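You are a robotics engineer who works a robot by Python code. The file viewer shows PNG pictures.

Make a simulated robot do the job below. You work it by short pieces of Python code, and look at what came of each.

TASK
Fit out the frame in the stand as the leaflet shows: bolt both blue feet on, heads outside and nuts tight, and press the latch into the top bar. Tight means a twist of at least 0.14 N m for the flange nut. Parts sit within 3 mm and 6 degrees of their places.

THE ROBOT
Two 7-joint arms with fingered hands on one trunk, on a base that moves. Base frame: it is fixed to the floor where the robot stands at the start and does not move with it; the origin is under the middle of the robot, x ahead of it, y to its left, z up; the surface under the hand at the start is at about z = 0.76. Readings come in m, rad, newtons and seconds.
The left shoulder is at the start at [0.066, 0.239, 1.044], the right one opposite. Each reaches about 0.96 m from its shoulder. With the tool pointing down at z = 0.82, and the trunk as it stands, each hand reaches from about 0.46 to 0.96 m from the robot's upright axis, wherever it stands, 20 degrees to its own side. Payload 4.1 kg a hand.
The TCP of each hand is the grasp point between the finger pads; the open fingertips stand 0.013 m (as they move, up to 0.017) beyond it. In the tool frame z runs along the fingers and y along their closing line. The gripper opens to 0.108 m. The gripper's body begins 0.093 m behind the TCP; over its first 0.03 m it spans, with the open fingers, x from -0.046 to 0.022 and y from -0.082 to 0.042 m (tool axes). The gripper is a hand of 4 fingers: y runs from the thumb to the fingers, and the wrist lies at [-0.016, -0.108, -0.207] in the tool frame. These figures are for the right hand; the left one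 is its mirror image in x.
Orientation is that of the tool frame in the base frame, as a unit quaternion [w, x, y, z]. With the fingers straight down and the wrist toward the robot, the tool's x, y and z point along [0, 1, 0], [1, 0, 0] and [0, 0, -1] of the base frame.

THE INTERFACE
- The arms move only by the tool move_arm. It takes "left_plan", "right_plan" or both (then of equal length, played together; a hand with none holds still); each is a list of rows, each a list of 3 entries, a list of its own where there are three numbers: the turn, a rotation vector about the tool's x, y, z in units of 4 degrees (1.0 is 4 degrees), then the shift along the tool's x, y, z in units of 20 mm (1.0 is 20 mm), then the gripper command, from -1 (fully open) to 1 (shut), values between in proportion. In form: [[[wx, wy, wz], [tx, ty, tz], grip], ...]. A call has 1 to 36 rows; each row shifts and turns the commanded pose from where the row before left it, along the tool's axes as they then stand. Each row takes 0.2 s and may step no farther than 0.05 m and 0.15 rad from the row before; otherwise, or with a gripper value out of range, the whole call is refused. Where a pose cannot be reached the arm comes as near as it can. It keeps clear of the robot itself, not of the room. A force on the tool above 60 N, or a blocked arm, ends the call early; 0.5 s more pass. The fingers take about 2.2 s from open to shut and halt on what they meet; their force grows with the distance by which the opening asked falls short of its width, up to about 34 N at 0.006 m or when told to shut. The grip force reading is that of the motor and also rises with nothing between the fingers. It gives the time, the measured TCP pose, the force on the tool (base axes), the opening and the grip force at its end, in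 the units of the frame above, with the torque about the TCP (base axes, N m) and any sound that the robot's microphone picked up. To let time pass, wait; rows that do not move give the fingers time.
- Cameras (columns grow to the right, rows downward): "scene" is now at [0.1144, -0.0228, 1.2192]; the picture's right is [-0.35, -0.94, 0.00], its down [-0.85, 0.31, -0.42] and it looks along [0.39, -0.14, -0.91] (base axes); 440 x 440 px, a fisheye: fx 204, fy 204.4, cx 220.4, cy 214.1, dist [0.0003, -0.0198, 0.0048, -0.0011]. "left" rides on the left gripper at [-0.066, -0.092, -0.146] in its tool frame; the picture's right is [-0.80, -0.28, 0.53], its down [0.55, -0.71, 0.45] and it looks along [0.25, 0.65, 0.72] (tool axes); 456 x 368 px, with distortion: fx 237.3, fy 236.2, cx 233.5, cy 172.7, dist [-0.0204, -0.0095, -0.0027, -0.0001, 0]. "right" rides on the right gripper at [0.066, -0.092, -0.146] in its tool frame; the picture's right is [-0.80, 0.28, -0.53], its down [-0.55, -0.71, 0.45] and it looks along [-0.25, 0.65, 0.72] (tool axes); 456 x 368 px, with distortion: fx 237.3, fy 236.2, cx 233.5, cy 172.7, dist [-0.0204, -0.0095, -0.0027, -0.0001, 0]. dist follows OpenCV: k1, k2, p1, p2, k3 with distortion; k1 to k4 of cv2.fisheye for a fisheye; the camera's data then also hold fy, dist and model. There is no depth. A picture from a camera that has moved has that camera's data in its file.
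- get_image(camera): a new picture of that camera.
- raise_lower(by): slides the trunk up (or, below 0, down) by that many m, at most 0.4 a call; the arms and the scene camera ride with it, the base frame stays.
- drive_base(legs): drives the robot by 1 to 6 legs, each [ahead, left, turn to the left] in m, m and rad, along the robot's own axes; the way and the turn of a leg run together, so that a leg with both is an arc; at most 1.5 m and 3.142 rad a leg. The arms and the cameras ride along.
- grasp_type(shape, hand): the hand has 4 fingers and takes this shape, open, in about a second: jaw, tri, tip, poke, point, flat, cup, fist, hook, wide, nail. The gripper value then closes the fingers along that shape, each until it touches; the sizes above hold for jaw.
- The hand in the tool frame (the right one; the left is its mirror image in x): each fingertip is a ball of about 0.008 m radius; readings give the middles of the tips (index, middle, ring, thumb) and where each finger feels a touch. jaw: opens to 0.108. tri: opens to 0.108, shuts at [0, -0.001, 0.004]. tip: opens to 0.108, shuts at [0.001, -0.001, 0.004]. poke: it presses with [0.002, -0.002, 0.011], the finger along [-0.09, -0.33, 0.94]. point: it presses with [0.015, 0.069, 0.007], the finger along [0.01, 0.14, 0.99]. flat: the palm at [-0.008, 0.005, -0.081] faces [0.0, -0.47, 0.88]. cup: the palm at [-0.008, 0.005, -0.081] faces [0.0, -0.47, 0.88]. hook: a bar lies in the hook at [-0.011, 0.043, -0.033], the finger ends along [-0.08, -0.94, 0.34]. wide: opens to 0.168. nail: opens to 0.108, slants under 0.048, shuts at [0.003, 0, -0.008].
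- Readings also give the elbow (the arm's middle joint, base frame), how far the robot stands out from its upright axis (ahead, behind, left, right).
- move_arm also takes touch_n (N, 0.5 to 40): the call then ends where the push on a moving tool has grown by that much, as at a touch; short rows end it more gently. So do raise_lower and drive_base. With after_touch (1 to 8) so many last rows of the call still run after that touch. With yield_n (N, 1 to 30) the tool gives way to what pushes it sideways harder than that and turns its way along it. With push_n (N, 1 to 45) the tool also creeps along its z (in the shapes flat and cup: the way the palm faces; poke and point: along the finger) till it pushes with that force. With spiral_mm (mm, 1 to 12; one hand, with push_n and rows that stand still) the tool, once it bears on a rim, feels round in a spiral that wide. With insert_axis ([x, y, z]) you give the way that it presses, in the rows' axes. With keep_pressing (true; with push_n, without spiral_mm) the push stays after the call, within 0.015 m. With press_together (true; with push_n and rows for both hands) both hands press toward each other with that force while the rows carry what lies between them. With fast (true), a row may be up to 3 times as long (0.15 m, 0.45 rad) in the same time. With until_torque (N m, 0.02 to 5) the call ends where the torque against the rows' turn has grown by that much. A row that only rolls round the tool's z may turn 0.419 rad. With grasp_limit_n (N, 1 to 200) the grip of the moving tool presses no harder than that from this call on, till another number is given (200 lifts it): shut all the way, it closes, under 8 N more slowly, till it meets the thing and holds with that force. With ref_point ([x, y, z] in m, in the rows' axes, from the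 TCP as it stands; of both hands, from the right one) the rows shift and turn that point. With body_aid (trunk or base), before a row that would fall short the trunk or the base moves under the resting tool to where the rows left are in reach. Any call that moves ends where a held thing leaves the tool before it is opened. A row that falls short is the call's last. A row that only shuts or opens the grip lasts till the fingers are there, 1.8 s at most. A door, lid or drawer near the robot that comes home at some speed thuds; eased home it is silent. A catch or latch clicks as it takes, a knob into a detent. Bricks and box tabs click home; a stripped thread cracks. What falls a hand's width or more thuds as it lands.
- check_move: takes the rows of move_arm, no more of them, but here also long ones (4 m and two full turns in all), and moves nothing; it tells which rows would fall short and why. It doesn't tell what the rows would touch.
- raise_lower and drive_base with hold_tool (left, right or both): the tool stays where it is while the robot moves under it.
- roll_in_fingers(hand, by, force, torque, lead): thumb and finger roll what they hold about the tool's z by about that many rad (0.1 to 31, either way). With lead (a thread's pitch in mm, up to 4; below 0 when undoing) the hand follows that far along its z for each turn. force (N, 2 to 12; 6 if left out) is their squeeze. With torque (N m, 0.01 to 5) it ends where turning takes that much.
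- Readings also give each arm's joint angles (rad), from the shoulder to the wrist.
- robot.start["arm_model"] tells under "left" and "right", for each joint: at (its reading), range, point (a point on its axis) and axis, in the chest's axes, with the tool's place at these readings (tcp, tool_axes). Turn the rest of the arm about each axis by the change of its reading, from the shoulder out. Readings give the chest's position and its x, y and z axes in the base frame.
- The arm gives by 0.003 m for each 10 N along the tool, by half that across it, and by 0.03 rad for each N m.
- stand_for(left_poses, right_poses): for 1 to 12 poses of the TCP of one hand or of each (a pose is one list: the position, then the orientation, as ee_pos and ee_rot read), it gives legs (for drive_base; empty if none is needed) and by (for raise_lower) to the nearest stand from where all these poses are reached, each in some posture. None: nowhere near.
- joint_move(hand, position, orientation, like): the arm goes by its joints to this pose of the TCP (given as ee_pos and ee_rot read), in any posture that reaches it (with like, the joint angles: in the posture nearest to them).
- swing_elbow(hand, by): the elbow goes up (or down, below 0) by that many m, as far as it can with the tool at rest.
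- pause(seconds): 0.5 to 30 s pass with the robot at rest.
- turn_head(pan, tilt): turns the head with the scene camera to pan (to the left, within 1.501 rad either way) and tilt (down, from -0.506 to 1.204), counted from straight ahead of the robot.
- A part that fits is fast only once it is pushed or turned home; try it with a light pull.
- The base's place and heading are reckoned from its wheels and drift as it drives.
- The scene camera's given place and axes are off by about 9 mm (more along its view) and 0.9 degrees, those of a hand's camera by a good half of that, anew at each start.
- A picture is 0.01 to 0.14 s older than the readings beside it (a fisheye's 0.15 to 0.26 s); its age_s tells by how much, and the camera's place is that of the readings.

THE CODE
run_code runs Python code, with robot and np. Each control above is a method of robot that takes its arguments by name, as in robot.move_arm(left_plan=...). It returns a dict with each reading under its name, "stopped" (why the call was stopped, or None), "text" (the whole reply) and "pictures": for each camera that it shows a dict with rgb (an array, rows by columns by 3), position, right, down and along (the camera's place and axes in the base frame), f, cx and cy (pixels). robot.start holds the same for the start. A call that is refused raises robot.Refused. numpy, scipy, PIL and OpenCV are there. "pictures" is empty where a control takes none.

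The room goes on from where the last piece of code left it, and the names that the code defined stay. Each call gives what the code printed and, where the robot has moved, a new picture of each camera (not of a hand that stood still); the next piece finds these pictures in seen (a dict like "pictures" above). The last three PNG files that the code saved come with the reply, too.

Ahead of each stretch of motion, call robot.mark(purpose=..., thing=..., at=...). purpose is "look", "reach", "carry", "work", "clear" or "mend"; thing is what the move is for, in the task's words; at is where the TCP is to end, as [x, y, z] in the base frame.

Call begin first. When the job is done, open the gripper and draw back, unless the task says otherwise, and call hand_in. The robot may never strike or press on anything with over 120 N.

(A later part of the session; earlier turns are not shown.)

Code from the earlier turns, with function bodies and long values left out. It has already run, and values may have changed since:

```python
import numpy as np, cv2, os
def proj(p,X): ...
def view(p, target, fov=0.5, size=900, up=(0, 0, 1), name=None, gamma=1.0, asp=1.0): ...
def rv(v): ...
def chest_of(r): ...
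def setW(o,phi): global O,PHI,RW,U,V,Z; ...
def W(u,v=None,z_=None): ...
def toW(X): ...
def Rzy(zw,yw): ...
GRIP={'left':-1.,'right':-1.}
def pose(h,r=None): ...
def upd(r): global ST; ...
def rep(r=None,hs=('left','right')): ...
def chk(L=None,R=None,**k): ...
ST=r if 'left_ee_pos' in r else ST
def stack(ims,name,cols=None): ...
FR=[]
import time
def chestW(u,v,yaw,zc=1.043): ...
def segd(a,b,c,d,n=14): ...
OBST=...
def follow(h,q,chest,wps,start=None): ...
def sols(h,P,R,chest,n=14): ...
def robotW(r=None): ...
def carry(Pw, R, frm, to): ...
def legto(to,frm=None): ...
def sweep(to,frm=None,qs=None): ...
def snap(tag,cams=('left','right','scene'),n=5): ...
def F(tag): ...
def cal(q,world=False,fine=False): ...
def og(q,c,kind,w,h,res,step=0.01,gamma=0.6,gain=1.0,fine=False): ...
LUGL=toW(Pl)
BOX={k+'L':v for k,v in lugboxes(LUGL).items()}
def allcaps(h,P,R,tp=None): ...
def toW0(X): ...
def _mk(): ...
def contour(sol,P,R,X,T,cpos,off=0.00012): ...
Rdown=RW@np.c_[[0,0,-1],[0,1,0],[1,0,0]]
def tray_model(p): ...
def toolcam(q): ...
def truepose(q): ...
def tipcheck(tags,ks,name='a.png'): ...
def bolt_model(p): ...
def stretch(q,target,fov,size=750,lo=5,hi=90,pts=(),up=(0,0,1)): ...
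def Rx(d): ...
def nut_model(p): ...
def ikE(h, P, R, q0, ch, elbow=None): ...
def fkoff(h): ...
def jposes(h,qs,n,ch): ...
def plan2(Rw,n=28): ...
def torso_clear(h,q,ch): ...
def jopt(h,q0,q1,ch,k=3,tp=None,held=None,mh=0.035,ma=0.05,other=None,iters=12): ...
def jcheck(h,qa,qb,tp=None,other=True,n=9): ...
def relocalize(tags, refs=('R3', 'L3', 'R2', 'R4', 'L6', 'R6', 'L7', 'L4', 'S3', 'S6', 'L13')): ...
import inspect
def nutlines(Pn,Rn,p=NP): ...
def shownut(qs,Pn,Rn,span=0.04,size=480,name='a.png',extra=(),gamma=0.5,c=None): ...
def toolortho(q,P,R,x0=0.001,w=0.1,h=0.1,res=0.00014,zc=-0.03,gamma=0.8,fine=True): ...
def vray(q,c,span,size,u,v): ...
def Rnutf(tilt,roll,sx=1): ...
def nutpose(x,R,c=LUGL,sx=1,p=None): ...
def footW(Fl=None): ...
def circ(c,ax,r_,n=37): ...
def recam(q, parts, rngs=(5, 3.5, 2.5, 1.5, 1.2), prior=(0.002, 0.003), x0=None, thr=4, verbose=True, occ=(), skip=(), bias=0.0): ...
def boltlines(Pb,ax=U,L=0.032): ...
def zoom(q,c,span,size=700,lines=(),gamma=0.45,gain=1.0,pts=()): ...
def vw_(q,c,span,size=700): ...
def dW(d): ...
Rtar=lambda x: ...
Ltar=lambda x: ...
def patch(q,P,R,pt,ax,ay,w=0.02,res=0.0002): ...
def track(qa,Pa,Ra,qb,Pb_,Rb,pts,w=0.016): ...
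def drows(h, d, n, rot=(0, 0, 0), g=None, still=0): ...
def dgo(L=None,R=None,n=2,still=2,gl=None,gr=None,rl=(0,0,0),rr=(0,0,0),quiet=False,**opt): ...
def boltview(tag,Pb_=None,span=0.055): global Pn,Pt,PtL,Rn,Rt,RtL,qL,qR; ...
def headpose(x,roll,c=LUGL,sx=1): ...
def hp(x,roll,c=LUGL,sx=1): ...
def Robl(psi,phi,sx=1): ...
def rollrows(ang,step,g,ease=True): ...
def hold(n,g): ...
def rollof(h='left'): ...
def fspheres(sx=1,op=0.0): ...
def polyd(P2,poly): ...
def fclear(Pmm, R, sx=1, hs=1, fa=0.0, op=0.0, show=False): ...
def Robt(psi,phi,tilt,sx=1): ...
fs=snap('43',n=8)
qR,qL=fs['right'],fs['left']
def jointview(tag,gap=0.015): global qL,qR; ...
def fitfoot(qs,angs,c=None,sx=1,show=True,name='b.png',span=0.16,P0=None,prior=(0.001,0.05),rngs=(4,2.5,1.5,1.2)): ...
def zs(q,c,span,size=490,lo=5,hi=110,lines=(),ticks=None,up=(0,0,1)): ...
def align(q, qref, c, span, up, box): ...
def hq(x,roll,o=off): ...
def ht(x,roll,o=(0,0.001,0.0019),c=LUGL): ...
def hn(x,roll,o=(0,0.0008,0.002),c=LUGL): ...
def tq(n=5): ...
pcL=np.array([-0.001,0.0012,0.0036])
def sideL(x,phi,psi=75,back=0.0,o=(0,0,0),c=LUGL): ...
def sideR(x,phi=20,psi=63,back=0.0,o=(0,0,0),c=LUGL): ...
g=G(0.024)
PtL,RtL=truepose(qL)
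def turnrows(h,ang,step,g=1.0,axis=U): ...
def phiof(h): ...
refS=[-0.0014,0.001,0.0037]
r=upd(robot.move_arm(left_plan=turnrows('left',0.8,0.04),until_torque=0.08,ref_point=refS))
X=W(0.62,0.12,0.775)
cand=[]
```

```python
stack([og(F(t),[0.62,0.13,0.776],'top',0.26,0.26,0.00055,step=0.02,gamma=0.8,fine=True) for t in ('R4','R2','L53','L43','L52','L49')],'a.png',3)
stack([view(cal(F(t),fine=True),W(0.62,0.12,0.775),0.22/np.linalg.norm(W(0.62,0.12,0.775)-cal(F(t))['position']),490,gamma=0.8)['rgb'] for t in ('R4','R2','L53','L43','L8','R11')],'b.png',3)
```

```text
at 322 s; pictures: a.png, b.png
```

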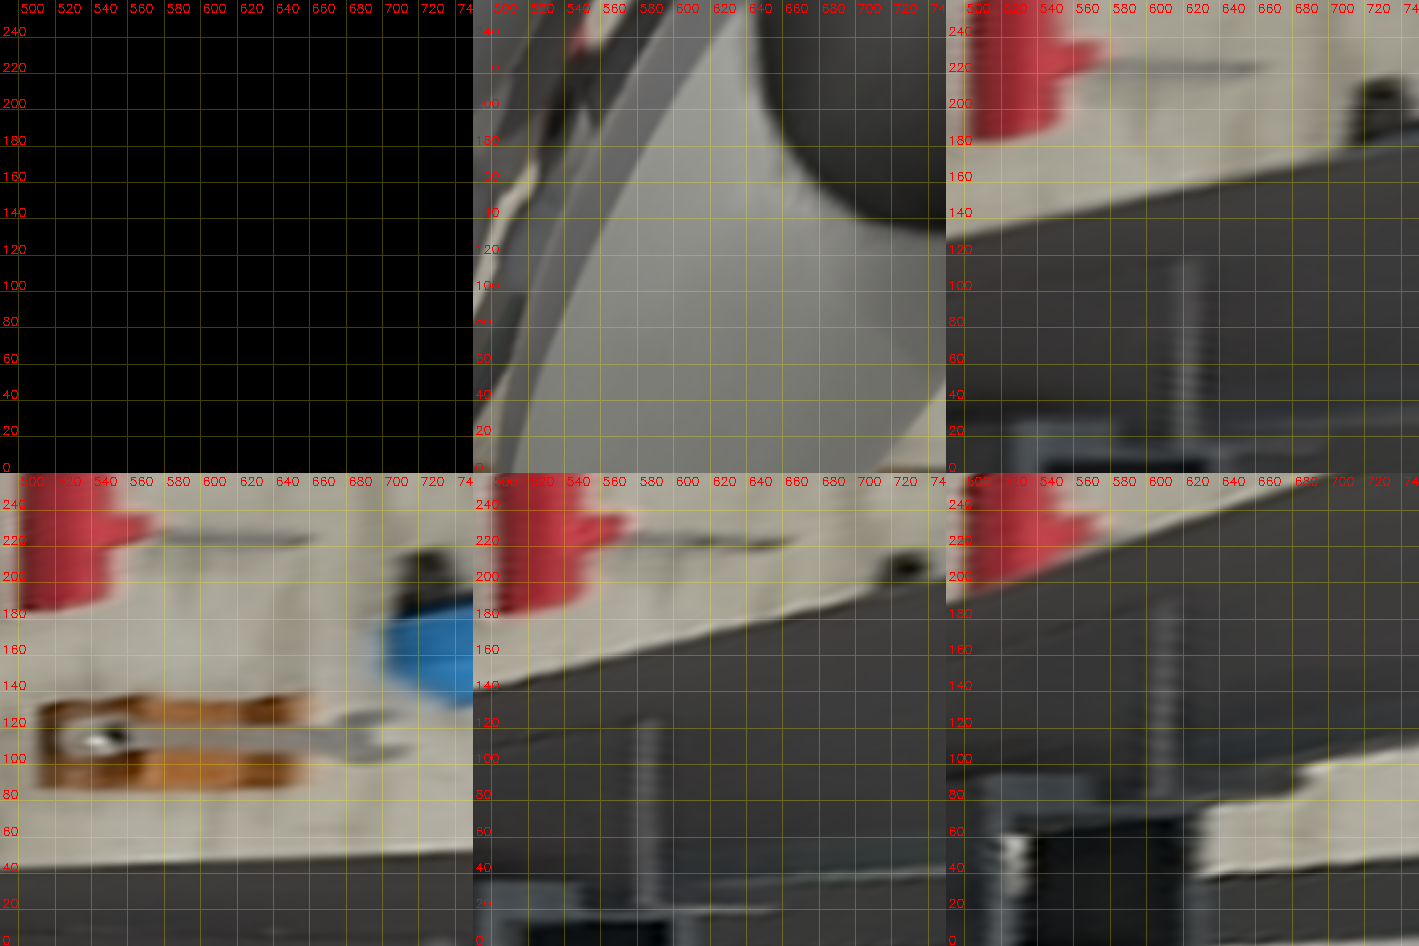

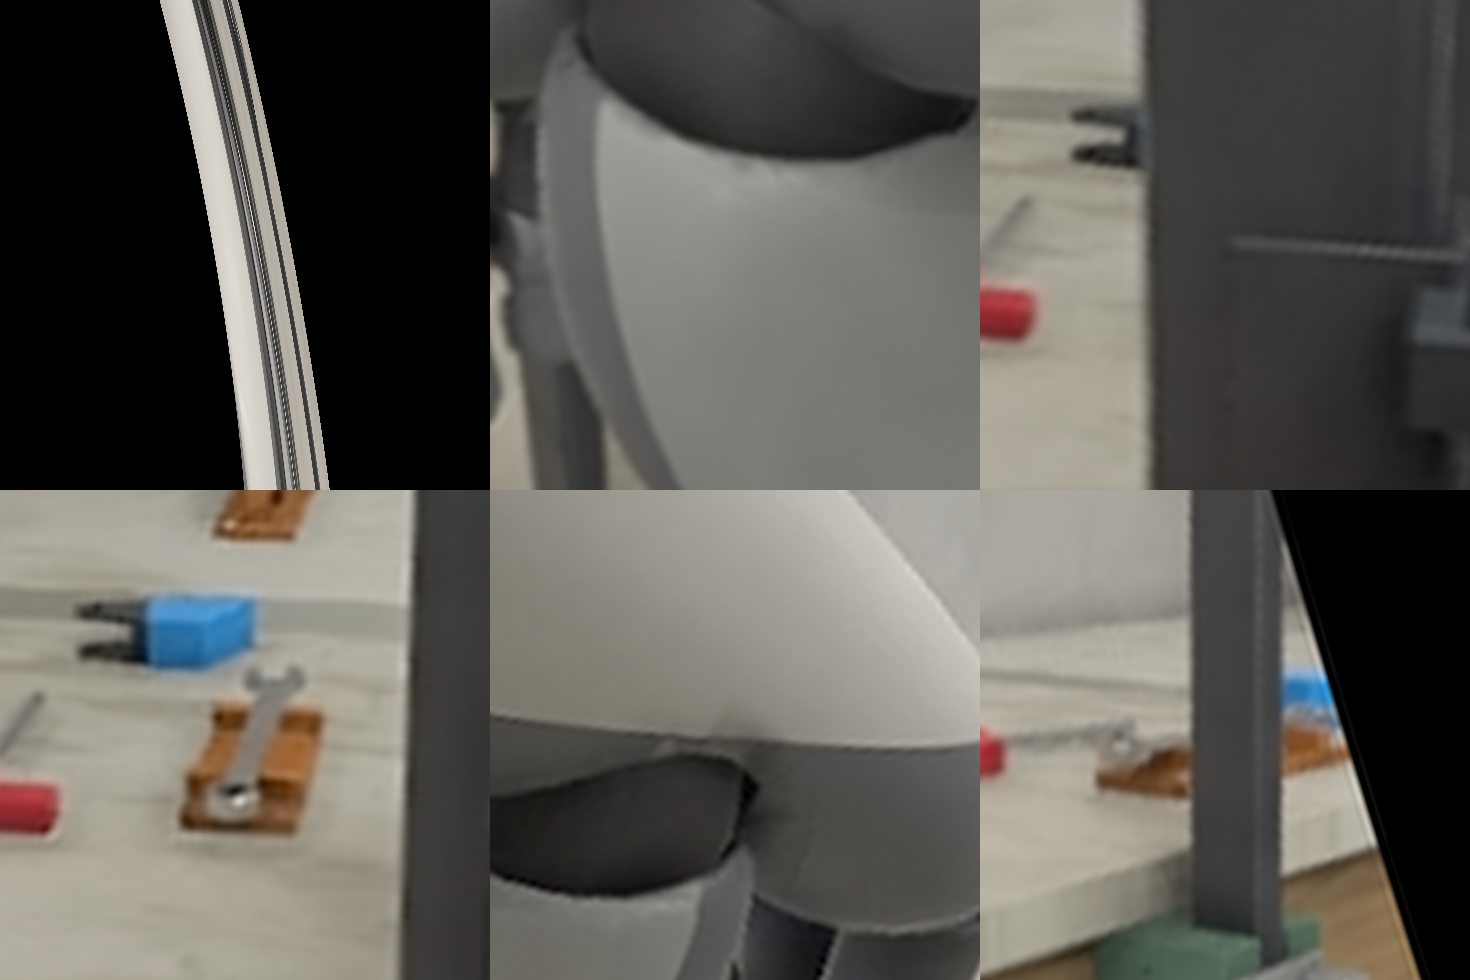

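```python
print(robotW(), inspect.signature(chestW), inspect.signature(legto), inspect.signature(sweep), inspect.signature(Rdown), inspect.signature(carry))
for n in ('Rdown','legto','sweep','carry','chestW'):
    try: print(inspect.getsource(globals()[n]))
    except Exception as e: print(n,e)
print({k:(np.round(v[0],3),np.round(v[1],3)) for k,v in BOX.items()}); print(OBST if len(str(OBST))<2000 else len(OBST))
```

```text
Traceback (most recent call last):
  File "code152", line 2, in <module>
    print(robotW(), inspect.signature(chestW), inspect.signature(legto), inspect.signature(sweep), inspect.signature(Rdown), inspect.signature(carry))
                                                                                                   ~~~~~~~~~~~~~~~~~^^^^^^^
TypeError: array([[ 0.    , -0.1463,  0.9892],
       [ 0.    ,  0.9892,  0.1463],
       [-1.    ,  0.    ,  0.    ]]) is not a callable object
at 322 s; pictures: none, as the robot has not moved
```

```python
print(robotW())
print({k:(np.round(v[0],3).tolist(),np.round(v[1],3).tolist()) for k,v in BOX.items()}); print(OBST if len(str(OBST))<2000 else len(OBST))
```

```text
[-0.0933 -0.5878  0.0174]
{'lugL': ([-0.03, -0.032, 0.986], [-0.014, -0.013, 1.017]), 'tubeL': ([-0.021, -0.035, 1.017], [0.007, -0.01, 1.027]), 'sleeveL': ([-0.008, -0.01, 0.981], [0.011, 0.012, 1.031]), 'postL': ([-0.006, -0.005, 0.095], [0.009, 0.022, 1.175]), 'bench': ([-0.36, 0.04, 0.66], [1.9, 0.7, 0.758]), 'tray': ([-0.278, 0.09, 0.75], [-0.056, 0.165, 0.765]), 'parts': ([-0.27, 0.116, 0.75], [-0.186, 0.14, 0.809]), 'clampL': ([-0.04, -0.04, 0.7], [0.04, 0.04, 0.77]), 'footL': ([-0.043, -0.047, 0.909], [-0.008, 0.003, 1.006])}
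{'postL': ([0.001, 0.01, 0.1], [0.001, 0.01, 1.16], 0.014), 'postR': ([0.45, 0.01, 0.1], [0.45, 0.01, 1.16], 0.015), 'top': ([0.03, 0.01, 1.21], [0.42, 0.01, 1.21], 0.015), 'lugL': ([-0.02, -0.02, 0.92], [-0.01, -0.02, 1.02], 0.02), 'lugR': ([0.47, -0.02, 0.92], [0.46, -0.02, 1.02], 0.02), 'clampL': ([-0.03, -0.02, 0.75], [0.03, -0.02, 0.75], 0.03), 'clampR': ([0.42, -0.02, 0.75], [0.48, -0.02, 0.75], 0.03)}
at 322 s; pictures: none, as the robot has not moved
```

```python
def Rdn(yaw=0.0,tilt=0.0):
    t=np.radians(tilt); a=np.radians(yaw); B=rv([0,0,a]); return Rzy(B@[0,np.sin(t),-np.cos(t)],B@[0,np.cos(t),np.sin(t)])
def Rsp(a,sx=1):   # spanner pose: a = handle's rise above horizontal (deg)
    a=np.radians(a); return Rzy([-sx,0,0],[0,np.sin(a),np.cos(a)])
def spose(a,L=0.07,x=0.017,c=LUGL,sx=1):
    R=Rsp(a,sx); return W(c+[x*sx,0,0])+sx*L*R[:,0]-0.003*R[:,2],R
qR0=np.array(ST['right_joint angles']); qL0=np.array(ST['left_joint angles'])
for su,sv in ((0.15,-0.57),(0.2,-0.57),(0.25,-0.56)):
    ch=chestW(su,sv,0.0,1.172); print('stand',su,sv)
    for nm,h,(P,R) in [('pick','right',(W(0.62,0.115,0.785),Rdn())),('foot2','right',(W(0.765,0.15,0.78),Rdn(-60,25))),('sp+25','right',spose(25)),('sp0','right',spose(0)),('sp-25','right',spose(-25)),('L-85','left',sideL(-0.02,-85,72)),('L-35','left',sideL(-0.02,-35,72)),('nut2','left',(W(-0.084,0.127,0.785),Rdn(-30))),('bolt1','left',(W(-0.19,0.127,0.81),Rdn(-10)))]:
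        s=sols(h,P,R,ch); print('  ',nm,len(s),[(round(float(x[0]),2),x[2],x[3],x[4].tolist()) for x in s[:2]])
```

```text
stand 0.15 -0.57
   pick 14 [(0.89, np.float64(0.08), 'wr-bench', [0.62, 1.17, -0.91, 1.59, 0.84, -0.76, 0.74]), (0.89, np.float64(0.08), 'wr-bench', [0.51, 1.06, -0.65, 1.58, 0.81, -0.9, 0.59])]
   foot2 14 [(0.89, np.float64(0.052), 'wr-bench', [0.49, 0.53, -0.14, 1.07, -0.46, -1.1, 1.33]), (0.89, np.float64(0.052), 'wr-bench', [0.49, 0.59, -0.24, 1.09, -0.39, -1.13, 1.39])]
   sp+25 14 [(0.89, np.float64(0.069), 'wr-lugL', [0.79, 0.54, -1.1, 1.69, -2.33, -0.6, -2.46]), (0.85, np.float64(0.068), 'wr-lugL', [0.3, 0.16, -0.52, 2.01, 2.05, -0.43, -0.89])]
   sp0 14 [(0.86, np.float64(0.064), 'fore-lugR', [0.94, 0.53, -1.27, 1.52, -2.48, -0.93, -2.63]), (0.8, np.float64(0.068), 'wr-lugL', [0.28, 0.01, -0.33, 1.8, 2.17, -0.94, -1.4])]
   sp-25 11 [(0.67, np.float64(0.062), 'wr-lugL', [0.36, -0.1, -0.17, 1.61, 2.1, -1.37, -1.75]), (0.63, np.float64(0.062), 'wr-lugL', [0.36, -0.13, -0.14, 1.61, 2.06, -1.4, -1.73])]
   L-85 5 [(0.46, np.float64(0.038), 'wr-lugL', [0.49, 0.48, -0.17, 2.45, 0.59, -1.9, 0.9]), (0.45, np.float64(0.038), 'wr-lugL', [0.49, 0.58, -0.22, 2.46, 0.64, -1.83, 0.99])]
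   L-35 7 [(0.67, np.float64(0.054), 'wr-lugL', [0.24, 1.08, -0.83, 2.34, -0.83, -0.86, 1.85]), (0.66, np.float64(0.054), 'wr-lugL', [0.16, 1.0, -0.73, 2.34, -0.78, -0.8, 1.72])]
   nut2 14 [(0.89, np.float64(0.065), 'wr-lugL', [0.57, 0.63, -0.51, 1.66, 0.75, -1.18, 0.14]), (0.89, np.float64(0.065), 'wr-lugL', [1.14, 1.03, -1.6, 1.7, 0.86, -0.52, 0.82])]
   bolt1 14 [(0.89, np.float64(0.105), 'wr-bench', [0.82, 1.12, -1.12, 1.73, 0.8, -0.81, 0.85]), (0.89, np.float64(0.105), 'wr-bench', [0.69, 1.03, -0.88, 1.72, 0.78, -0.94, 0.71])]
stand 0.2 -0.57
   pick 14 [(0.89, np.float64(0.08), 'wr-bench', [0.41, 0.73, -0.28, 1.63, 0.58, -1.2, 0.39]), (0.89, np.float64(0.08), 'wr-bench', [0.45, 0.87, -0.47, 1.64, 0.66, -1.09, 0.55])]
   foot2 14 [(0.89, np.float64(0.052), 'wr-bench', [0.48, 0.42, -0.08, 1.14, -0.56, -1.17, 1.29]), (0.89, np.float64(0.052), 'wr-bench', [0.48, 0.46, -0.14, 1.15, -0.52, -1.19, 1.32])]
   sp+25 13 [(0.89, np.float64(0.068), 'wr-lugL', [0.82, 0.42, -1.11, 1.61, -2.31, -0.58, -2.52]), (0.58, np.float64(0.068), 'wr-lugL', [0.19, -0.17, -0.41, 1.94, 1.68, -0.67, -0.76])]
   sp0 14 [(0.76, np.float64(0.068), 'wr-lugL', [0.34, -0.03, -0.41, 1.72, 2.18, -0.87, -1.48]), (0.64, np.float64(0.068), 'wr-lugL', [0.29, -0.12, -0.33, 1.74, 2.05, -0.96, -1.41])]
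   sp-25 11 [(0.81, np.float64(0.062), 'wr-lugL', [0.51, 0.05, -0.45, 1.5, 2.36, -1.13, -1.98]), (0.51, np.float64(0.033), 'fore-lugR', [1.08, 0.38, -1.37, 1.26, -2.65, -1.13, -2.84])]
   L-85 2 [(0.45, np.float64(0.038), 'wr-lugL', [0.44, 1.02, -0.3, 2.45, 0.84, -1.45, 1.16]), (0.41, np.float64(0.038), 'wr-lugL', [0.47, 0.37, 0.05, 2.42, 0.61, -1.99, 0.67])]
   L-35 8 [(0.72, np.float64(0.054), 'wr-lugL', [0.31, 1.36, -0.95, 2.29, -0.97, -0.86, 2.24]), (0.69, np.float64(0.054), 'wr-lugL', [-0.03, 0.95, -0.46, 2.31, -0.7, -0.58, 1.64])]
   nut2 14 [(0.89, np.float64(0.065), 'wr-lugL', [0.55, 0.72, -0.5, 1.64, 0.86, -1.12, 0.08]), (0.89, np.float64(0.065), 'wr-lugL', [0.53, 0.64, -0.4, 1.63, 0.81, -1.2, 0.01])]
   bolt1 14 [(0.89, np.float64(0.105), 'wr-bench', [0.5, 0.85, -0.44, 1.65, 0.77, -1.13, 0.35]), (0.89, np.float64(0.105), 'wr-bench', [0.48, 0.43, 0.05, 1.6, 0.49, -1.43, -0.05])]
stand 0.25 -0.56
   pick 14 [(0.89, np.float64(0.08), 'wr-bench', [0.87, 1.19, -1.32, 1.76, 0.63, -0.76, 1.21]), (0.89, np.float64(0.08), 'wr-bench', [0.48, 0.9, -0.61, 1.74, 0.6, -1.1, 0.73])]
   foot2 14 [(0.89, np.float64(0.052), 'wr-bench', [0.76, 0.95, -1.21, 1.42, 0.14, -1.46, 2.02]), (0.89, np.float64(0.052), 'wr-bench', [0.45, 0.41, -0.18, 1.25, -0.56, -1.29, 1.33])]
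   sp+25 13 [(0.85, np.float64(0.068), 'wr-lugL', [0.76, 0.27, -1.01, 1.56, -2.49, -0.47, -2.45]), (0.8, np.float64(0.068), 'wr-lugL', [0.38, -0.0, -0.65, 1.87, 2.0, -0.33, -0.98])]
   sp0 12 [(0.68, np.float64(0.068), 'wr-lugL', [0.38, -0.09, -0.48, 1.66, 2.18, -0.81, -1.55]), (0.63, np.float64(0.068), 'wr-lugL', [0.35, -0.13, -0.45, 1.66, 2.11, -0.85, -1.51])]
   sp-25 12 [(0.75, np.float64(0.062), 'wr-lugL', [0.54, -0.04, -0.49, 1.44, 2.32, -1.09, -2.02]), (0.71, np.float64(0.062), 'wr-lugL', [0.51, -0.07, -0.45, 1.45, 2.26, -1.12, -1.99])]
   L-85 7 [(0.5, np.float64(0.038), 'wr-lugL', [1.87, 1.69, -2.29, 2.41, 0.49, -0.51, 1.81]), (0.48, np.float64(0.038), 'wr-lugL', [0.39, 0.52, 0.15, 2.42, 0.78, -1.91, 0.68])]
   L-35 2 [(0.74, np.float64(0.054), 'wr-lugL', [-0.17, 1.0, -0.28, 2.26, -0.76, -0.41, 1.78]), (0.06, np.float64(0.054), 'wr-lugL', [-0.19, 0.95, 0.15, 2.34, -2.79, 0.4, -2.3])]
   nut2 14 [(0.89, np.float64(0.065), 'wr-lugL', [0.8, 1.11, -1.09, 1.67, 1.11, -0.67, 0.29]), (0.89, np.float64(0.065), 'wr-lugL', [1.05, 1.18, -1.5, 1.67, 1.11, -0.45, 0.47])]
   bolt1 14 [(0.89, np.float64(0.105), 'wr-bench', [0.44, 0.62, -0.03, 1.58, 0.66, -1.34, -0.0]), (0.89, np.float64(0.105), 'wr-bench', [1.05, 1.31, -1.55, 1.65, 0.96, -0.46, 0.84])]
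at 322 s; pictures: none, as the robot has not moved
```

```python
ch=chest_of(ST)
for u in (0.59,0.61):
  for tilt in (0,10,20):
    s=sols('right',W(u,0.115,0.785),Rdn(0,tilt),ch); print(u,tilt,len(s),[(round(float(x[0]),2),x[2],x[3],x[4].tolist(),x[5].tolist()) for x in s[:3]])
for a in (25,0,-25):
    s=sols('right',*spose(a),ch); print(a,len(s),[(round(float(x[0]),2),x[2],x[3],x[4].tolist()) for x in s[:3]])
```

```text
0.59 0 14 [(0.87, np.float64(0.047), 'fore-lugR', [0.87, 1.2, -1.14, 0.85, 1.85, -0.61, -0.31], [0.46, -0.28, 1.11]), (0.87, np.float64(0.047), 'fore-lugR', [0.76, 1.15, -0.85, 0.86, 1.62, -0.71, -0.27], [0.45, -0.29, 1.08]), (0.86, np.float64(0.046), 'fore-lugR', [0.7, 1.11, -0.65, 0.86, 1.48, -0.78, -0.28], [0.45, -0.29, 1.06])]
0.59 10 14 [(0.89, np.float64(0.056), 'fore-lugR', [0.48, 0.92, -0.04, 0.99, 1.12, -0.85, -0.37], [0.43, -0.32, 0.99]), (0.89, np.float64(0.059), 'wr-lugR', [0.49, 1.06, -0.33, 1.01, 1.32, -0.7, -0.28], [0.46, -0.33, 1.02]), (0.89, np.float64(0.059), 'wr-lugR', [0.49, 1.04, -0.29, 1.01, 1.29, -0.72, -0.29], [0.45, -0.33, 1.02])]
0.59 20 14 [(0.89, np.float64(0.054), 'wr-lugR', [0.45, 0.7, 0.44, 1.06, 0.92, -0.93, -0.63], [0.38, -0.32, 0.93]), (0.89, np.float64(0.054), 'fore-lugR', [0.51, 0.63, 0.59, 1.04, 0.81, -1.01, -0.72], [0.36, -0.3, 0.93]), (0.89, np.float64(0.054), 'wr-lugR', [0.46, 0.68, 0.47, 1.05, 0.9, -0.95, -0.65], [0.38, -0.31, 0.93])]
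0.61 0 14 [(0.89, np.float64(0.052), 'fore-lugR', [0.91, 1.14, -1.14, 0.66, 1.98, -0.68, -0.5], [0.44, -0.26, 1.1]), (0.89, np.float64(0.053), 'fore-lugR', [0.88, 1.13, -1.04, 0.67, 1.89, -0.7, -0.48], [0.44, -0.26, 1.1]), (0.89, np.float64(0.053), 'fore-lugR', [0.79, 1.09, -0.74, 0.68, 1.63, -0.78, -0.44], [0.44, -0.27, 1.07])]
0.61 10 14 [(0.89, np.float64(0.073), 'wr-bench', [0.6, 1.14, -0.6, 0.9, 1.62, -0.6, -0.4], [0.46, -0.32, 1.06]), (0.89, np.float64(0.073), 'wr-bench', [0.58, 1.12, -0.52, 0.9, 1.56, -0.63, -0.4], [0.46, -0.32, 1.05]), (0.89, np.float64(0.055), 'fore-lugR', [0.59, 0.79, 0.32, 0.83, 0.89, -1.01, -0.61], [0.4, -0.28, 0.98])]
0.61 20 13 [(0.89, np.float64(0.063), 'wr-bench', [0.41, 1.03, -0.18, 0.99, 1.45, -0.58, -0.5], [0.46, -0.35, 1.0]), (0.89, np.float64(0.063), 'wr-bench', [0.54, 0.68, 0.6, 0.93, 0.85, -0.99, -0.79], [0.38, -0.29, 0.95]), (0.89, np.float64(0.063), 'wr-bench', [0.51, 1.19, -0.62, 0.99, 1.83, -0.37, -0.54], [0.48, -0.35, 1.06])]
25 12 [(0.89, np.float64(0.068), 'wr-lugL', [0.79, 1.14, -1.23, 1.79, -2.3, -1.03, -2.18]), (0.89, np.float64(0.068), 'wr-lugL', [1.09, 1.14, -1.68, 1.76, -2.08, -1.24, -2.34]), (0.89, np.float64(0.068), 'wr-lugL', [0.12, 0.48, -0.04, 2.05, 2.47, -0.78, -0.87])]
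0 13 [(0.89, np.float64(0.068), 'wr-lugL', [1.03, 1.05, -1.56, 1.6, -2.35, -1.4, -2.54]), (0.89, np.float64(0.068), 'wr-lugL', [0.17, 0.3, 0.08, 1.85, 2.46, -1.24, -1.23]), (0.88, np.float64(0.068), 'wr-lugL', [0.17, 0.26, 0.12, 1.86, 2.42, -1.27, -1.2])]
-25 11 [(0.86, np.float64(0.062), 'wr-lugL', [0.29, 0.23, 0.15, 1.66, 2.43, -1.62, -1.58]), (0.77, np.float64(0.062), 'wr-lugL', [0.29, 0.15, 0.24, 1.67, 2.37, -1.68, -1.52]), (0.68, np.float64(0.062), 'wr-lugL', [0.31, 0.07, 0.33, 1.68, 2.3, -1.75, -1.45])]
at 322 s; pictures: none, as the robot has not moved
```

```python
PRc,RRc=pose('right'); PLc,RLc=pose('left'); Cl=PLc+RLc@refS
def about(P,R,C,ang,axis=U):
    B=rv(axis*ang); return C+B@(P-C),B@R
wr=[(PRc-0.012*RRc[:,2]+0.002*U,RRc),(PRc-0.05*RRc[:,2]+0.015*U,RRc),(W(0.14,-0.14,0.96),Rzy([-0.35,0.9,-0.2],[0,0.2,1])),(W(0.33,-0.15,0.94),Rzy([-0.1,0.8,-0.6],[0,0.6,0.8])),(W(0.53,-0.1,0.9),Rdn(0,35)),(W(0.595,0.02,0.87),Rdn(0,12)),(W(0.6,0.095,0.85),Rdn(0,3))]
chk(R=wr)
for w_,x in zip(wr,follow('right',np.array(ST['right_joint angles']),chest_of(ST),wr)): print(x)
for w_ in wr[3:]:
    c,nm=allcaps('right',*w_); print([ (n,round(min(segd(toW(a),toW(b),np.array(o[0],float),np.array(o[1],float))-r_-o[2] for o in OBST.values()),3)) for (a,b,r_),n in zip(c,nm) if n in('cam','f1','th1','palm')])
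```

```text
23 rows: every row is in reach
(array([-0.04,  0.2 , -0.44,  1.89,  0.03,  0.73, -0.02]), np.float64(0.0), (np.float64(0.054), 'wr-lugL'), (array([ 0.21, -0.5 ,  0.79]), array([ 0.12, -0.17,  0.83])))
(array([-0.13,  0.26, -0.42,  1.94,  0.03,  0.79,  0.01]), np.float64(0.0), (np.float64(0.076), 'wr-lugL'), (array([ 0.23, -0.53,  0.8 ]), array([ 0.15, -0.21,  0.82])))
(array([-0.51,  0.34, -0.24,  2.39,  0.11,  0.2 ,  0.19]), np.float64(0.0), (np.float64(0.132), 'wr-lugL'), (array([ 0.26, -0.68,  0.84]), array([ 0.23, -0.35,  0.9 ])))
(array([-0.62,  0.56,  0.2 ,  2.44,  0.26, -0.24,  0.44]), np.float64(0.0), (np.float64(0.19), 'wr-lugR'), (array([ 0.34, -0.71,  0.9 ]), array([ 0.37, -0.38,  0.98])))
(array([-0.64,  1.13,  0.29,  1.97,  0.61, -0.16,  0.55]), np.float64(0.0), (np.float64(0.105), 'wr-lugR'), (array([ 0.49, -0.64,  1.05]), array([ 0.55, -0.31,  1.01])))
(array([ 0.37,  1.63, -0.8 ,  1.53,  1.58, -0.27,  0.1 ]), np.float64(0.0), (np.float64(0.05), 'wr-lugR'), (array([ 0.52, -0.43,  1.18]), array([ 0.61, -0.13,  1.05])))
(array([ 0.69,  1.33, -0.81,  1.11,  1.62, -0.69, -0.15]), np.float64(0.0), (np.float64(0.061), 'wr-lugR'), (array([ 0.49, -0.34,  1.12]), array([ 0.62, -0.02,  1.05])))
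[('f1', np.float64(0.155)), ('th1', np.float64(0.16)), ('palm', np.float64(0.162)), ('cam', np.float64(0.315))]
[('f1', np.float64(0.055)), ('th1', np.float64(0.075)), ('palm', np.float64(0.084)), ('cam', np.float64(0.195))]
[('f1', np.float64(0.109)), ('th1', np.float64(0.092)), ('palm', np.float64(0.088)), ('cam', np.float64(0.06))]
[('f1', np.float64(0.149)), ('th1', np.float64(0.124)), ('palm', np.float64(0.104)), ('cam', np.float64(0.024))]
at 322 s; pictures: scene
```

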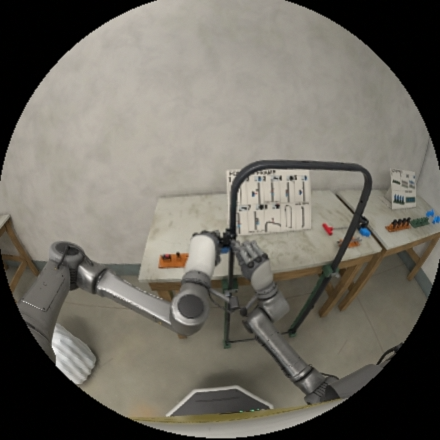

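```python
import inspect
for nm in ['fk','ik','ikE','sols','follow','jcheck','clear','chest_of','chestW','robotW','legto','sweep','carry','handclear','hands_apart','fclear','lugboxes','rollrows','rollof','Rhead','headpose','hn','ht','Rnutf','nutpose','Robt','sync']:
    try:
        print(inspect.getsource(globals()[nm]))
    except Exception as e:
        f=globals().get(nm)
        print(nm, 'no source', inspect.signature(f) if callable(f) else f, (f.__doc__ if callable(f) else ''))
print(BOX if 'BOX' in globals() else None)
for P,R in wr: print(toW(P).round(3),(RW.T@R).round(2).T.tolist())
print(Cl, toW(Cl))
```

```text
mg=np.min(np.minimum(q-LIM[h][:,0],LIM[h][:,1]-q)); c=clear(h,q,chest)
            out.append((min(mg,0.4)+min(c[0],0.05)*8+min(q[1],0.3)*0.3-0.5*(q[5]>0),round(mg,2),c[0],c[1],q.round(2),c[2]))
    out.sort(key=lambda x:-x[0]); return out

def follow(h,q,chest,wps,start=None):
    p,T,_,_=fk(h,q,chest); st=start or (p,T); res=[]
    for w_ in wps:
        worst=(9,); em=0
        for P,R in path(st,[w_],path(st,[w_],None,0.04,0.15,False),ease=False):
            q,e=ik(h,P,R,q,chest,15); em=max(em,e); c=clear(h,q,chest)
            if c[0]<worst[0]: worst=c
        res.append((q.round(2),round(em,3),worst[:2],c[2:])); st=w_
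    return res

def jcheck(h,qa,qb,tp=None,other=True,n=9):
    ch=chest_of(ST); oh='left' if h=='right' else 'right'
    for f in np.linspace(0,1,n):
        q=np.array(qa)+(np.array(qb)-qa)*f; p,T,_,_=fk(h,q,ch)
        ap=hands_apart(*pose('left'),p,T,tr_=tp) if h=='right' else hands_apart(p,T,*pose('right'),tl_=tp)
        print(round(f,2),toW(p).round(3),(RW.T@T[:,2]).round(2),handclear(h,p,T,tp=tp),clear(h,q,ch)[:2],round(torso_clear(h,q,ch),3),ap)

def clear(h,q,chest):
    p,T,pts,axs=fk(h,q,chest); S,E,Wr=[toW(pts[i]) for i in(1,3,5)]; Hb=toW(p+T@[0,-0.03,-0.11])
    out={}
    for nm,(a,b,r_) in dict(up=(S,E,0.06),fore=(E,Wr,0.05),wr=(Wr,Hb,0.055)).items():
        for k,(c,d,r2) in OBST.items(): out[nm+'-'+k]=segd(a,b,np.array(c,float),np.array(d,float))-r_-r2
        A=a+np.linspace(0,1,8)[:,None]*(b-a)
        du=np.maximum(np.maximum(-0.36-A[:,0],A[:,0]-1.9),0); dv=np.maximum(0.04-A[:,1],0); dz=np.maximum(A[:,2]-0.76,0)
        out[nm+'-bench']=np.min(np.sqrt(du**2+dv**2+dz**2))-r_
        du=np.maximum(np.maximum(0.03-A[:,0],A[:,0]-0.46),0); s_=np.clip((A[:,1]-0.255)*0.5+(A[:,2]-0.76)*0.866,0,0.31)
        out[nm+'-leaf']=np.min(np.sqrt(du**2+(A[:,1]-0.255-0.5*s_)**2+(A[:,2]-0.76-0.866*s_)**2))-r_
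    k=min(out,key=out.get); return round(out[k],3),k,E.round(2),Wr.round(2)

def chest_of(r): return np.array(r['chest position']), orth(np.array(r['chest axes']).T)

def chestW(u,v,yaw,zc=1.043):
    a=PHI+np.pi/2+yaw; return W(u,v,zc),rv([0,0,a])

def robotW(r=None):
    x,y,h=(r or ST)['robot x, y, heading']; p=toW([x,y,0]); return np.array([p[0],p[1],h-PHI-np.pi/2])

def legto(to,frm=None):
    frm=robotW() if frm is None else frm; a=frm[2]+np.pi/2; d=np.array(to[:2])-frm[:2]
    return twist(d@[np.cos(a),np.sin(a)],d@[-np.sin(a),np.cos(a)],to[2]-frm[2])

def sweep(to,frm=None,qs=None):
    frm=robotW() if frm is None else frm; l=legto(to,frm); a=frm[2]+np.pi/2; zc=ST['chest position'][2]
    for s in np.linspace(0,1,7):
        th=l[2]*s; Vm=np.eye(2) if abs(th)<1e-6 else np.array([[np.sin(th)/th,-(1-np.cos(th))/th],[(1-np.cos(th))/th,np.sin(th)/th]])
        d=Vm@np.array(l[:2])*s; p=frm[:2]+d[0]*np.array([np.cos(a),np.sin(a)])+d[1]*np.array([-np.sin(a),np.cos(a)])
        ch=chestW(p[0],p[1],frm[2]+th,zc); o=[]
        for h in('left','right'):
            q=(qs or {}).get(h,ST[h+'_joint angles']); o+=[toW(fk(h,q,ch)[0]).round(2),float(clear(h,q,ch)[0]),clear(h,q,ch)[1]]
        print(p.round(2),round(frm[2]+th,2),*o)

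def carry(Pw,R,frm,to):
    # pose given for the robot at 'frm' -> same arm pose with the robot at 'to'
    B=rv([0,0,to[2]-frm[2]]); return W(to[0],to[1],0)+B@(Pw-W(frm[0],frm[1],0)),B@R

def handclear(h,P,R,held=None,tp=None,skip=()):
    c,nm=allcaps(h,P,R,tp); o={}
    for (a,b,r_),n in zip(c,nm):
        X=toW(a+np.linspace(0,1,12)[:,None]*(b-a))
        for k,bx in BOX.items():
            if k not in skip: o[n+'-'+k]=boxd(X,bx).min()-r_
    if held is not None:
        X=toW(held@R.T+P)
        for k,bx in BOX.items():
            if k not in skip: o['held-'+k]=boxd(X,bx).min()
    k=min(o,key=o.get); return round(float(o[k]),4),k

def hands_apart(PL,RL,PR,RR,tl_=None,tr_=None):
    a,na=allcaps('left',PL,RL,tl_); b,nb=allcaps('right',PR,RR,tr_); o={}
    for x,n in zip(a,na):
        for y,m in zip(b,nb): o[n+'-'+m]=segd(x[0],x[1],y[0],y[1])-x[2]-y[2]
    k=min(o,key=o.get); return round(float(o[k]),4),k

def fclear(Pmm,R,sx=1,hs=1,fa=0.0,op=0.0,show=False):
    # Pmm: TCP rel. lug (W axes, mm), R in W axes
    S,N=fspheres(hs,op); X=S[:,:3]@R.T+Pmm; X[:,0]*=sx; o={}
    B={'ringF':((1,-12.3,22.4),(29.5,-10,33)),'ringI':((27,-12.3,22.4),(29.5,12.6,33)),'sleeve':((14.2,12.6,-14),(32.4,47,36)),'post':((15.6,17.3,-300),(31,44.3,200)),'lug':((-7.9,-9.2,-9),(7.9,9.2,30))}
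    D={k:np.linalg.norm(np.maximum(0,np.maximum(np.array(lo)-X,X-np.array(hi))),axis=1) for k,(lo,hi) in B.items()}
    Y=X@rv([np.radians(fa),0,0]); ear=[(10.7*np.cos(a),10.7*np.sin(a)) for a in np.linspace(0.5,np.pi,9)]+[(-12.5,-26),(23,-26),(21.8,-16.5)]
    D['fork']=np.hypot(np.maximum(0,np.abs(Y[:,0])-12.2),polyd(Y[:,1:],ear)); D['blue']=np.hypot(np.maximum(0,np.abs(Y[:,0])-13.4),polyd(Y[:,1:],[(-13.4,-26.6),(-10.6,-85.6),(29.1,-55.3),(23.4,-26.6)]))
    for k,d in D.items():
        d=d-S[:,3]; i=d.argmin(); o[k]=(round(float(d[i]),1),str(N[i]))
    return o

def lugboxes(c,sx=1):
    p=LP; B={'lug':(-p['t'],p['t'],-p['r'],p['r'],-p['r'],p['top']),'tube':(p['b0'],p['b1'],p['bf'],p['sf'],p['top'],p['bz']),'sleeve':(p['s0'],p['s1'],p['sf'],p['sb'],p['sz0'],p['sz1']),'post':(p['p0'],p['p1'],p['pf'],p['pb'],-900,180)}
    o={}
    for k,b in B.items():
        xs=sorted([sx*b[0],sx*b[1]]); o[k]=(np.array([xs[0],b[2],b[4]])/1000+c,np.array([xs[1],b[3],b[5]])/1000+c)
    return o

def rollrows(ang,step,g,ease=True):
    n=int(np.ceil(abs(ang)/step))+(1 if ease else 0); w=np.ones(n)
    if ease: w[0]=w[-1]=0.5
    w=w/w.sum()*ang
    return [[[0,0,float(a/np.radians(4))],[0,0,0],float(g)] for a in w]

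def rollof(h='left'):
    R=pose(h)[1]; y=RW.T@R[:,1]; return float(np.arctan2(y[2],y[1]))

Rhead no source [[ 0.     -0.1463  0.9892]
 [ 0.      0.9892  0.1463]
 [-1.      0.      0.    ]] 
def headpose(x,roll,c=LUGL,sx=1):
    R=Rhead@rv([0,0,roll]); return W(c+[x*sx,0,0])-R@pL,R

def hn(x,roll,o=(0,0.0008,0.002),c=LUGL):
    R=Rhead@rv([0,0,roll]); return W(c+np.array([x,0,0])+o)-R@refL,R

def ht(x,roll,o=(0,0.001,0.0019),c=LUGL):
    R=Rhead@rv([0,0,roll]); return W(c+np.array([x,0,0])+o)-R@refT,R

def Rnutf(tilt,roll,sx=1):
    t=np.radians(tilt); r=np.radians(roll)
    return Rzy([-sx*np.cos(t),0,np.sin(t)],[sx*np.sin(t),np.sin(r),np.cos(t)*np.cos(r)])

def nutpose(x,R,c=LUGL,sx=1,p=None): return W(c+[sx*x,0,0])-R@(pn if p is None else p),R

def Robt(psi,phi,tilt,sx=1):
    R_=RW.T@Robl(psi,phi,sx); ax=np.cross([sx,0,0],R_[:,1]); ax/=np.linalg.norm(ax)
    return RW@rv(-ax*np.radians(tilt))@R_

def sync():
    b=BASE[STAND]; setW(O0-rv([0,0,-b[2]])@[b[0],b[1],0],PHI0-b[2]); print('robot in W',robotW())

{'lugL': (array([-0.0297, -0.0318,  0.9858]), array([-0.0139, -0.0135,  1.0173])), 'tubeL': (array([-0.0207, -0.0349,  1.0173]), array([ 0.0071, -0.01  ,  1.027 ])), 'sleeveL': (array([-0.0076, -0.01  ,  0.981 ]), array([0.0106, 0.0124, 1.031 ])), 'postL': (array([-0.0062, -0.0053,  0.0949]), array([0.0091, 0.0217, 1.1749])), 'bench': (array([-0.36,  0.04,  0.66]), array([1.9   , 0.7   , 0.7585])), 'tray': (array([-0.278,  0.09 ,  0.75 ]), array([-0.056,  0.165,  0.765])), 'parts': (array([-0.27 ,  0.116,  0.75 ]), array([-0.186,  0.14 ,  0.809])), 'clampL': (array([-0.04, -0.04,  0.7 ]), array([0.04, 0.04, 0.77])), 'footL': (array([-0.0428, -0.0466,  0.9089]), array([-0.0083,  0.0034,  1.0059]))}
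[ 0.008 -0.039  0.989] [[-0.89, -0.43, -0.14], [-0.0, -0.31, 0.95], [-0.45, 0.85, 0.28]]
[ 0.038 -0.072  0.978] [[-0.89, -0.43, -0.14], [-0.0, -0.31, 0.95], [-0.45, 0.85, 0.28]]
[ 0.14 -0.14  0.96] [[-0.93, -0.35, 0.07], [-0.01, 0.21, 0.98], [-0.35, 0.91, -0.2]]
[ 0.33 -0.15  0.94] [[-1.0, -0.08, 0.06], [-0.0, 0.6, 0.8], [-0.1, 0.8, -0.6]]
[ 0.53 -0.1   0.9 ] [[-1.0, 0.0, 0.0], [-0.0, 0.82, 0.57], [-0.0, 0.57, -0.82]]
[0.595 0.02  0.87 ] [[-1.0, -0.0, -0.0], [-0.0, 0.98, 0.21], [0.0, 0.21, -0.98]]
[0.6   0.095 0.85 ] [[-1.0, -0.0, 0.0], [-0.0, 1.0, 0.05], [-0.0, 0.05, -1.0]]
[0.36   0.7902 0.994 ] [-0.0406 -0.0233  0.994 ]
at 322 s; pictures: none, as the robot has not moved
```

```python
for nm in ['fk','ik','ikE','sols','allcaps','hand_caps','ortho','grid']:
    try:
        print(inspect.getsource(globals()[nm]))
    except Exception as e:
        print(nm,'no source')
fs=snap(63,('scene','left','right'))
stack([cv2.resize(np.clip(255*(fs[c]['rgb']/255.)**0.7,0,255).astype(np.uint8),None,fx=1.5,fy=1.5,interpolation=cv2.INTER_CUBIC) for c in ('left','right','scene')],'a.png',2)
rep()
import time; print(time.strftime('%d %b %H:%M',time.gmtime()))
```

```text
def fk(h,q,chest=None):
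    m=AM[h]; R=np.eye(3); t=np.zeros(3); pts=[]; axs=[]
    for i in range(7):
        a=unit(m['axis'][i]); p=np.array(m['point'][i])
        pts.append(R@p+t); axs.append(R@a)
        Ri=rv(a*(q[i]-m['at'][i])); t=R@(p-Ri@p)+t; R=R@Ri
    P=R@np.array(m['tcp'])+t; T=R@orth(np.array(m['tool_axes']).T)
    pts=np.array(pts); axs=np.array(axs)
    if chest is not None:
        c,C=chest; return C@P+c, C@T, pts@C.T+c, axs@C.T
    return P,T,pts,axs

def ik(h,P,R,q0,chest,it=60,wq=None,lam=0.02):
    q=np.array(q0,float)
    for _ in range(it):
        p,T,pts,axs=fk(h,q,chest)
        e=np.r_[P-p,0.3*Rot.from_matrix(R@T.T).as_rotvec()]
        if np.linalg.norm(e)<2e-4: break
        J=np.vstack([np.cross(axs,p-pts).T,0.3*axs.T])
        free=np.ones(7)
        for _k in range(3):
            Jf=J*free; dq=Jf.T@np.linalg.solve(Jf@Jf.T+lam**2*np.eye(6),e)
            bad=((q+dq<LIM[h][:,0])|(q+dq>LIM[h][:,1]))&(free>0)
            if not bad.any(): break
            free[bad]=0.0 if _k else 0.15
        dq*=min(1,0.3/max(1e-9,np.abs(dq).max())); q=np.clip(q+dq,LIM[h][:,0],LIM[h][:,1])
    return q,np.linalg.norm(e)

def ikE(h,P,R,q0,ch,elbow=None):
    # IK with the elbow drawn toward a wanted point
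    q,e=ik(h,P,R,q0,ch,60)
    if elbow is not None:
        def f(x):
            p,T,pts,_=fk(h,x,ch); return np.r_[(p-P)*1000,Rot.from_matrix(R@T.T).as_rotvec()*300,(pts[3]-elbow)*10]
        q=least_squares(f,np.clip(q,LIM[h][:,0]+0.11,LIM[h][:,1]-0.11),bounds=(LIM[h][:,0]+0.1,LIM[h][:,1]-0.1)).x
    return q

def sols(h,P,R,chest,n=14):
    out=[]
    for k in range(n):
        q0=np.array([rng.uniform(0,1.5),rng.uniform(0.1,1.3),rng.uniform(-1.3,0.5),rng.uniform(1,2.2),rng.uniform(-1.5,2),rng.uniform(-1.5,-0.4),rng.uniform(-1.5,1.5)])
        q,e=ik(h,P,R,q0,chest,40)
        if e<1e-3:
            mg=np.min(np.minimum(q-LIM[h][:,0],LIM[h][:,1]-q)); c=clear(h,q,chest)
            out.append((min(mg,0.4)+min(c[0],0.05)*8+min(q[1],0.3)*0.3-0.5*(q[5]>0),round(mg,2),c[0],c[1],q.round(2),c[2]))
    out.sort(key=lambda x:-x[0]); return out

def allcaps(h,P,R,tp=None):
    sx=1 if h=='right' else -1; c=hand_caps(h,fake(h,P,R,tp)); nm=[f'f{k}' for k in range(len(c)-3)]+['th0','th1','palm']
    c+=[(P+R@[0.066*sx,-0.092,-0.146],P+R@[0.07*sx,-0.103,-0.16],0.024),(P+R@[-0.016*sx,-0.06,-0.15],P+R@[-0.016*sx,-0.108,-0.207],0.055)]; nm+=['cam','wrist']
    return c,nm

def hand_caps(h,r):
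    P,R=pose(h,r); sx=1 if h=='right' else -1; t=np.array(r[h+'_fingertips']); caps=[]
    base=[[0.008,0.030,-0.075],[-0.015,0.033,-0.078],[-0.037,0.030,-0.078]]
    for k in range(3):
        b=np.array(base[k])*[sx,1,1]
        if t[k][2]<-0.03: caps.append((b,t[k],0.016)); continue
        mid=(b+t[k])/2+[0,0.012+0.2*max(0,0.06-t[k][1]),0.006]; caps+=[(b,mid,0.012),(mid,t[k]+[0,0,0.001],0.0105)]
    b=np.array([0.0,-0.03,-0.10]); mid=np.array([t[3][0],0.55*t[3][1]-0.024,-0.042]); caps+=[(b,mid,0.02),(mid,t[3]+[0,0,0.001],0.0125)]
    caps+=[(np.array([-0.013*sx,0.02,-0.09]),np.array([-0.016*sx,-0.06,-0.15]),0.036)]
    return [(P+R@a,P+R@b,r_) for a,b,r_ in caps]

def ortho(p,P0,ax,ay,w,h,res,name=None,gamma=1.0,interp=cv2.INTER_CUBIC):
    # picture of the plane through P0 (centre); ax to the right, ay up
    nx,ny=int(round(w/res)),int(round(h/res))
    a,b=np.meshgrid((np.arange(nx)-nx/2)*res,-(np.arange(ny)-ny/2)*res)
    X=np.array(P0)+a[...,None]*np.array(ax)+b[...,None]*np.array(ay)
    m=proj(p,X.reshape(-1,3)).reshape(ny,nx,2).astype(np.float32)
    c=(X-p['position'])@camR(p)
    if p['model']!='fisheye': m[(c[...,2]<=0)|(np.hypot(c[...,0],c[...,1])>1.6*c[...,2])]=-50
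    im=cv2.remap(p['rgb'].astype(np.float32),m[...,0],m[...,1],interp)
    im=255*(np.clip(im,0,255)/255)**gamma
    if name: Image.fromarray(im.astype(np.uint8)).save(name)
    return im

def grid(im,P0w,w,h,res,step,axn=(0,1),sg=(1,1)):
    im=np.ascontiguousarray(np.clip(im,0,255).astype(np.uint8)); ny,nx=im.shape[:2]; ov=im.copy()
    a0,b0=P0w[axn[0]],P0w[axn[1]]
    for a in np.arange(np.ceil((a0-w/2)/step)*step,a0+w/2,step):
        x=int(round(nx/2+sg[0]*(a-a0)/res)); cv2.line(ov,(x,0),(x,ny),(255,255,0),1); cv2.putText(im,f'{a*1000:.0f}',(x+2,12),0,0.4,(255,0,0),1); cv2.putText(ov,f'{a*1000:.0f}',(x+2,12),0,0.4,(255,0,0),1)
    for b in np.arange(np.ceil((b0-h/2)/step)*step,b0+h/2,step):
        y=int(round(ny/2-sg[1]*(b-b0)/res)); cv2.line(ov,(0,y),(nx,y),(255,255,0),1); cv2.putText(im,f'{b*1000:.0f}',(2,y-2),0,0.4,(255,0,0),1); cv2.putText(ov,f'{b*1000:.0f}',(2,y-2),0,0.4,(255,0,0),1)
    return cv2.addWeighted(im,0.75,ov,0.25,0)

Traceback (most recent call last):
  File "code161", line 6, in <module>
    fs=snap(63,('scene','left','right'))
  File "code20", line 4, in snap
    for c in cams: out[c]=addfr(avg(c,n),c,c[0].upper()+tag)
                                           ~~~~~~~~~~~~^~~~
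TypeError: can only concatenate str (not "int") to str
at 322 s; pictures: none, as the robot has not moved
```

```python
fs=snap('63',('scene','left','right'))
stack([cv2.resize(np.clip(255*(np.clip(fs[c]['rgb'],0,255)/255.)**0.7,0,255).astype(np.uint8),None,fx=1.5,fy=1.5,interpolation=cv2.INTER_CUBIC) for c in ('left','right','scene')],'a.png',2)
rep()
print([ (f['tag'],f['stand']) for f in FR])
```

```text
t 321.9 stopped: None
  left W [-0.0431 -0.0265  0.9949] z [ 0.311  0.785 -0.535] y [0.002 0.563 0.827] F [-3.5  0.7  0.7] T [-0.09 -0.08  0.04] gap 0.0076 gf 23.8 q [1.173, 0.55, -1.723, 2.155, -0.607, -1.689, 2.007]
  right W [ 0.0007 -0.0292  0.9919] z [-0.453  0.848  0.276] y [-0.001 -0.31   0.951] F [  6.4 -11.1   0. ] T [0.11 0.01 0.03] gap 0.0098 gf 4.8 q [-0.017, 0.187, -0.438, 1.874, 0.033, 0.719, -0.021]
  * left_mean force [-3.46, 0.74, 0.68]
  * left_touch [[-0.0016, 0.0091, 0.0035], None, None, [-0.001, -0.0039, 0.0044]]
  * right_mean force [7.27, -10.12, -0.02]
  * right_touch [[0.0033, 0.0073, 0.0096], None, None, [0.0014, -0.0053, 0.0059]]
[('R2', 0), ('L3', 0), ('R3', 0), ('S3', 0), ('L2', 0), ('S2', 0), ('L4', 0), ('R4', 0), ('L5', 0), ('R5', 0), ('L6', 1), ('R6', 1), ('S6', 1), ('L7', 1), ('R7', 1), ('S7', 1), ('L8', 1), ('L9', 1), ('L10', 1), ('R10', 1), ('S10', 1), ('L11', 1), ('R11', 1), ('S11', 1), ('L12', 1), ('R12', 1), ('L13', 1), ('R13', 1), ('L14', 1), ('R14', 1), ('L15', 1), ('R15', 1), ('L16', 1), ('R16', 1), ('L17', 1), ('L18', 1), ('L19', 1), ('L20', 1), ('R20', 1), ('L21', 1), ('R21', 1), ('L22', 1), ('R22', 1), ('L23', 1), ('R23', 1), ('L24', 1), ('R24', 1), ('S24', 1), ('L25', 1), ('R25', 1), ('L26', 1), ('S26', 1), ('L27', 1), ('R27', 1), ('L28', 1), ('R28', 1), ('L29', 1), ('R29', 1), ('L30', 1), ('R30', 1), ('L31', 1), ('R31',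 1), ('L32', 2), ('R32', 2), ('S32', 2), ('S32b', 2), ('L33', 2), ('R33', 2), ('S33', 2), ('L33b', 2), ('R33b', 2), ('L34', 2), ('R34', 2), ('L35', 2), ('R35', 2), ('L36', 2), ('R36', 2), ('L37', 2), ('R37', 2), ('S37s', 2), ('S37t', 2), ('L38', 2), ('R38', 2), ('L39', 2), ('R39', 2), ('L40', 2), ('R40', 2), ('L41', 2), ('R41', 2), ('L42', 2), ('R42', 2), ('L43', 2), ('R43', 2), ('S43', 2), ('L44', 2), ('R44', 2), ('L45', 2), ('R45', 2), ('R45b', 2), ('L46', 2), ('R46', 2), ('R46b', 2), ('R47', 2), ('R48', 2), ('L49', 2), ('R49', 2), ('L50', 2), ('R50', 2), ('L51', 2), ('R51', 2), ('L52', 2), ('R52', 2), ('L53', 2), ('R53', 2), ('R53b', 2), ('L54', 2), ('R54', 2), ('L55', 2), ('R55', 2), ('R56', 2), ('L57', 2), ('R57', 2), ('L57b', 2), ('L58', 2), ('R58', 2), ('L59', 2), ('R59', 2), ('L60', 2), ('R60', 2), ('L61', 2), ('R61', 2), ('L62', 2), ('R62', 2), ('S63', 2), ('L63', 2), ('R63', 2)]
at 322 s; pictures: a.png
```

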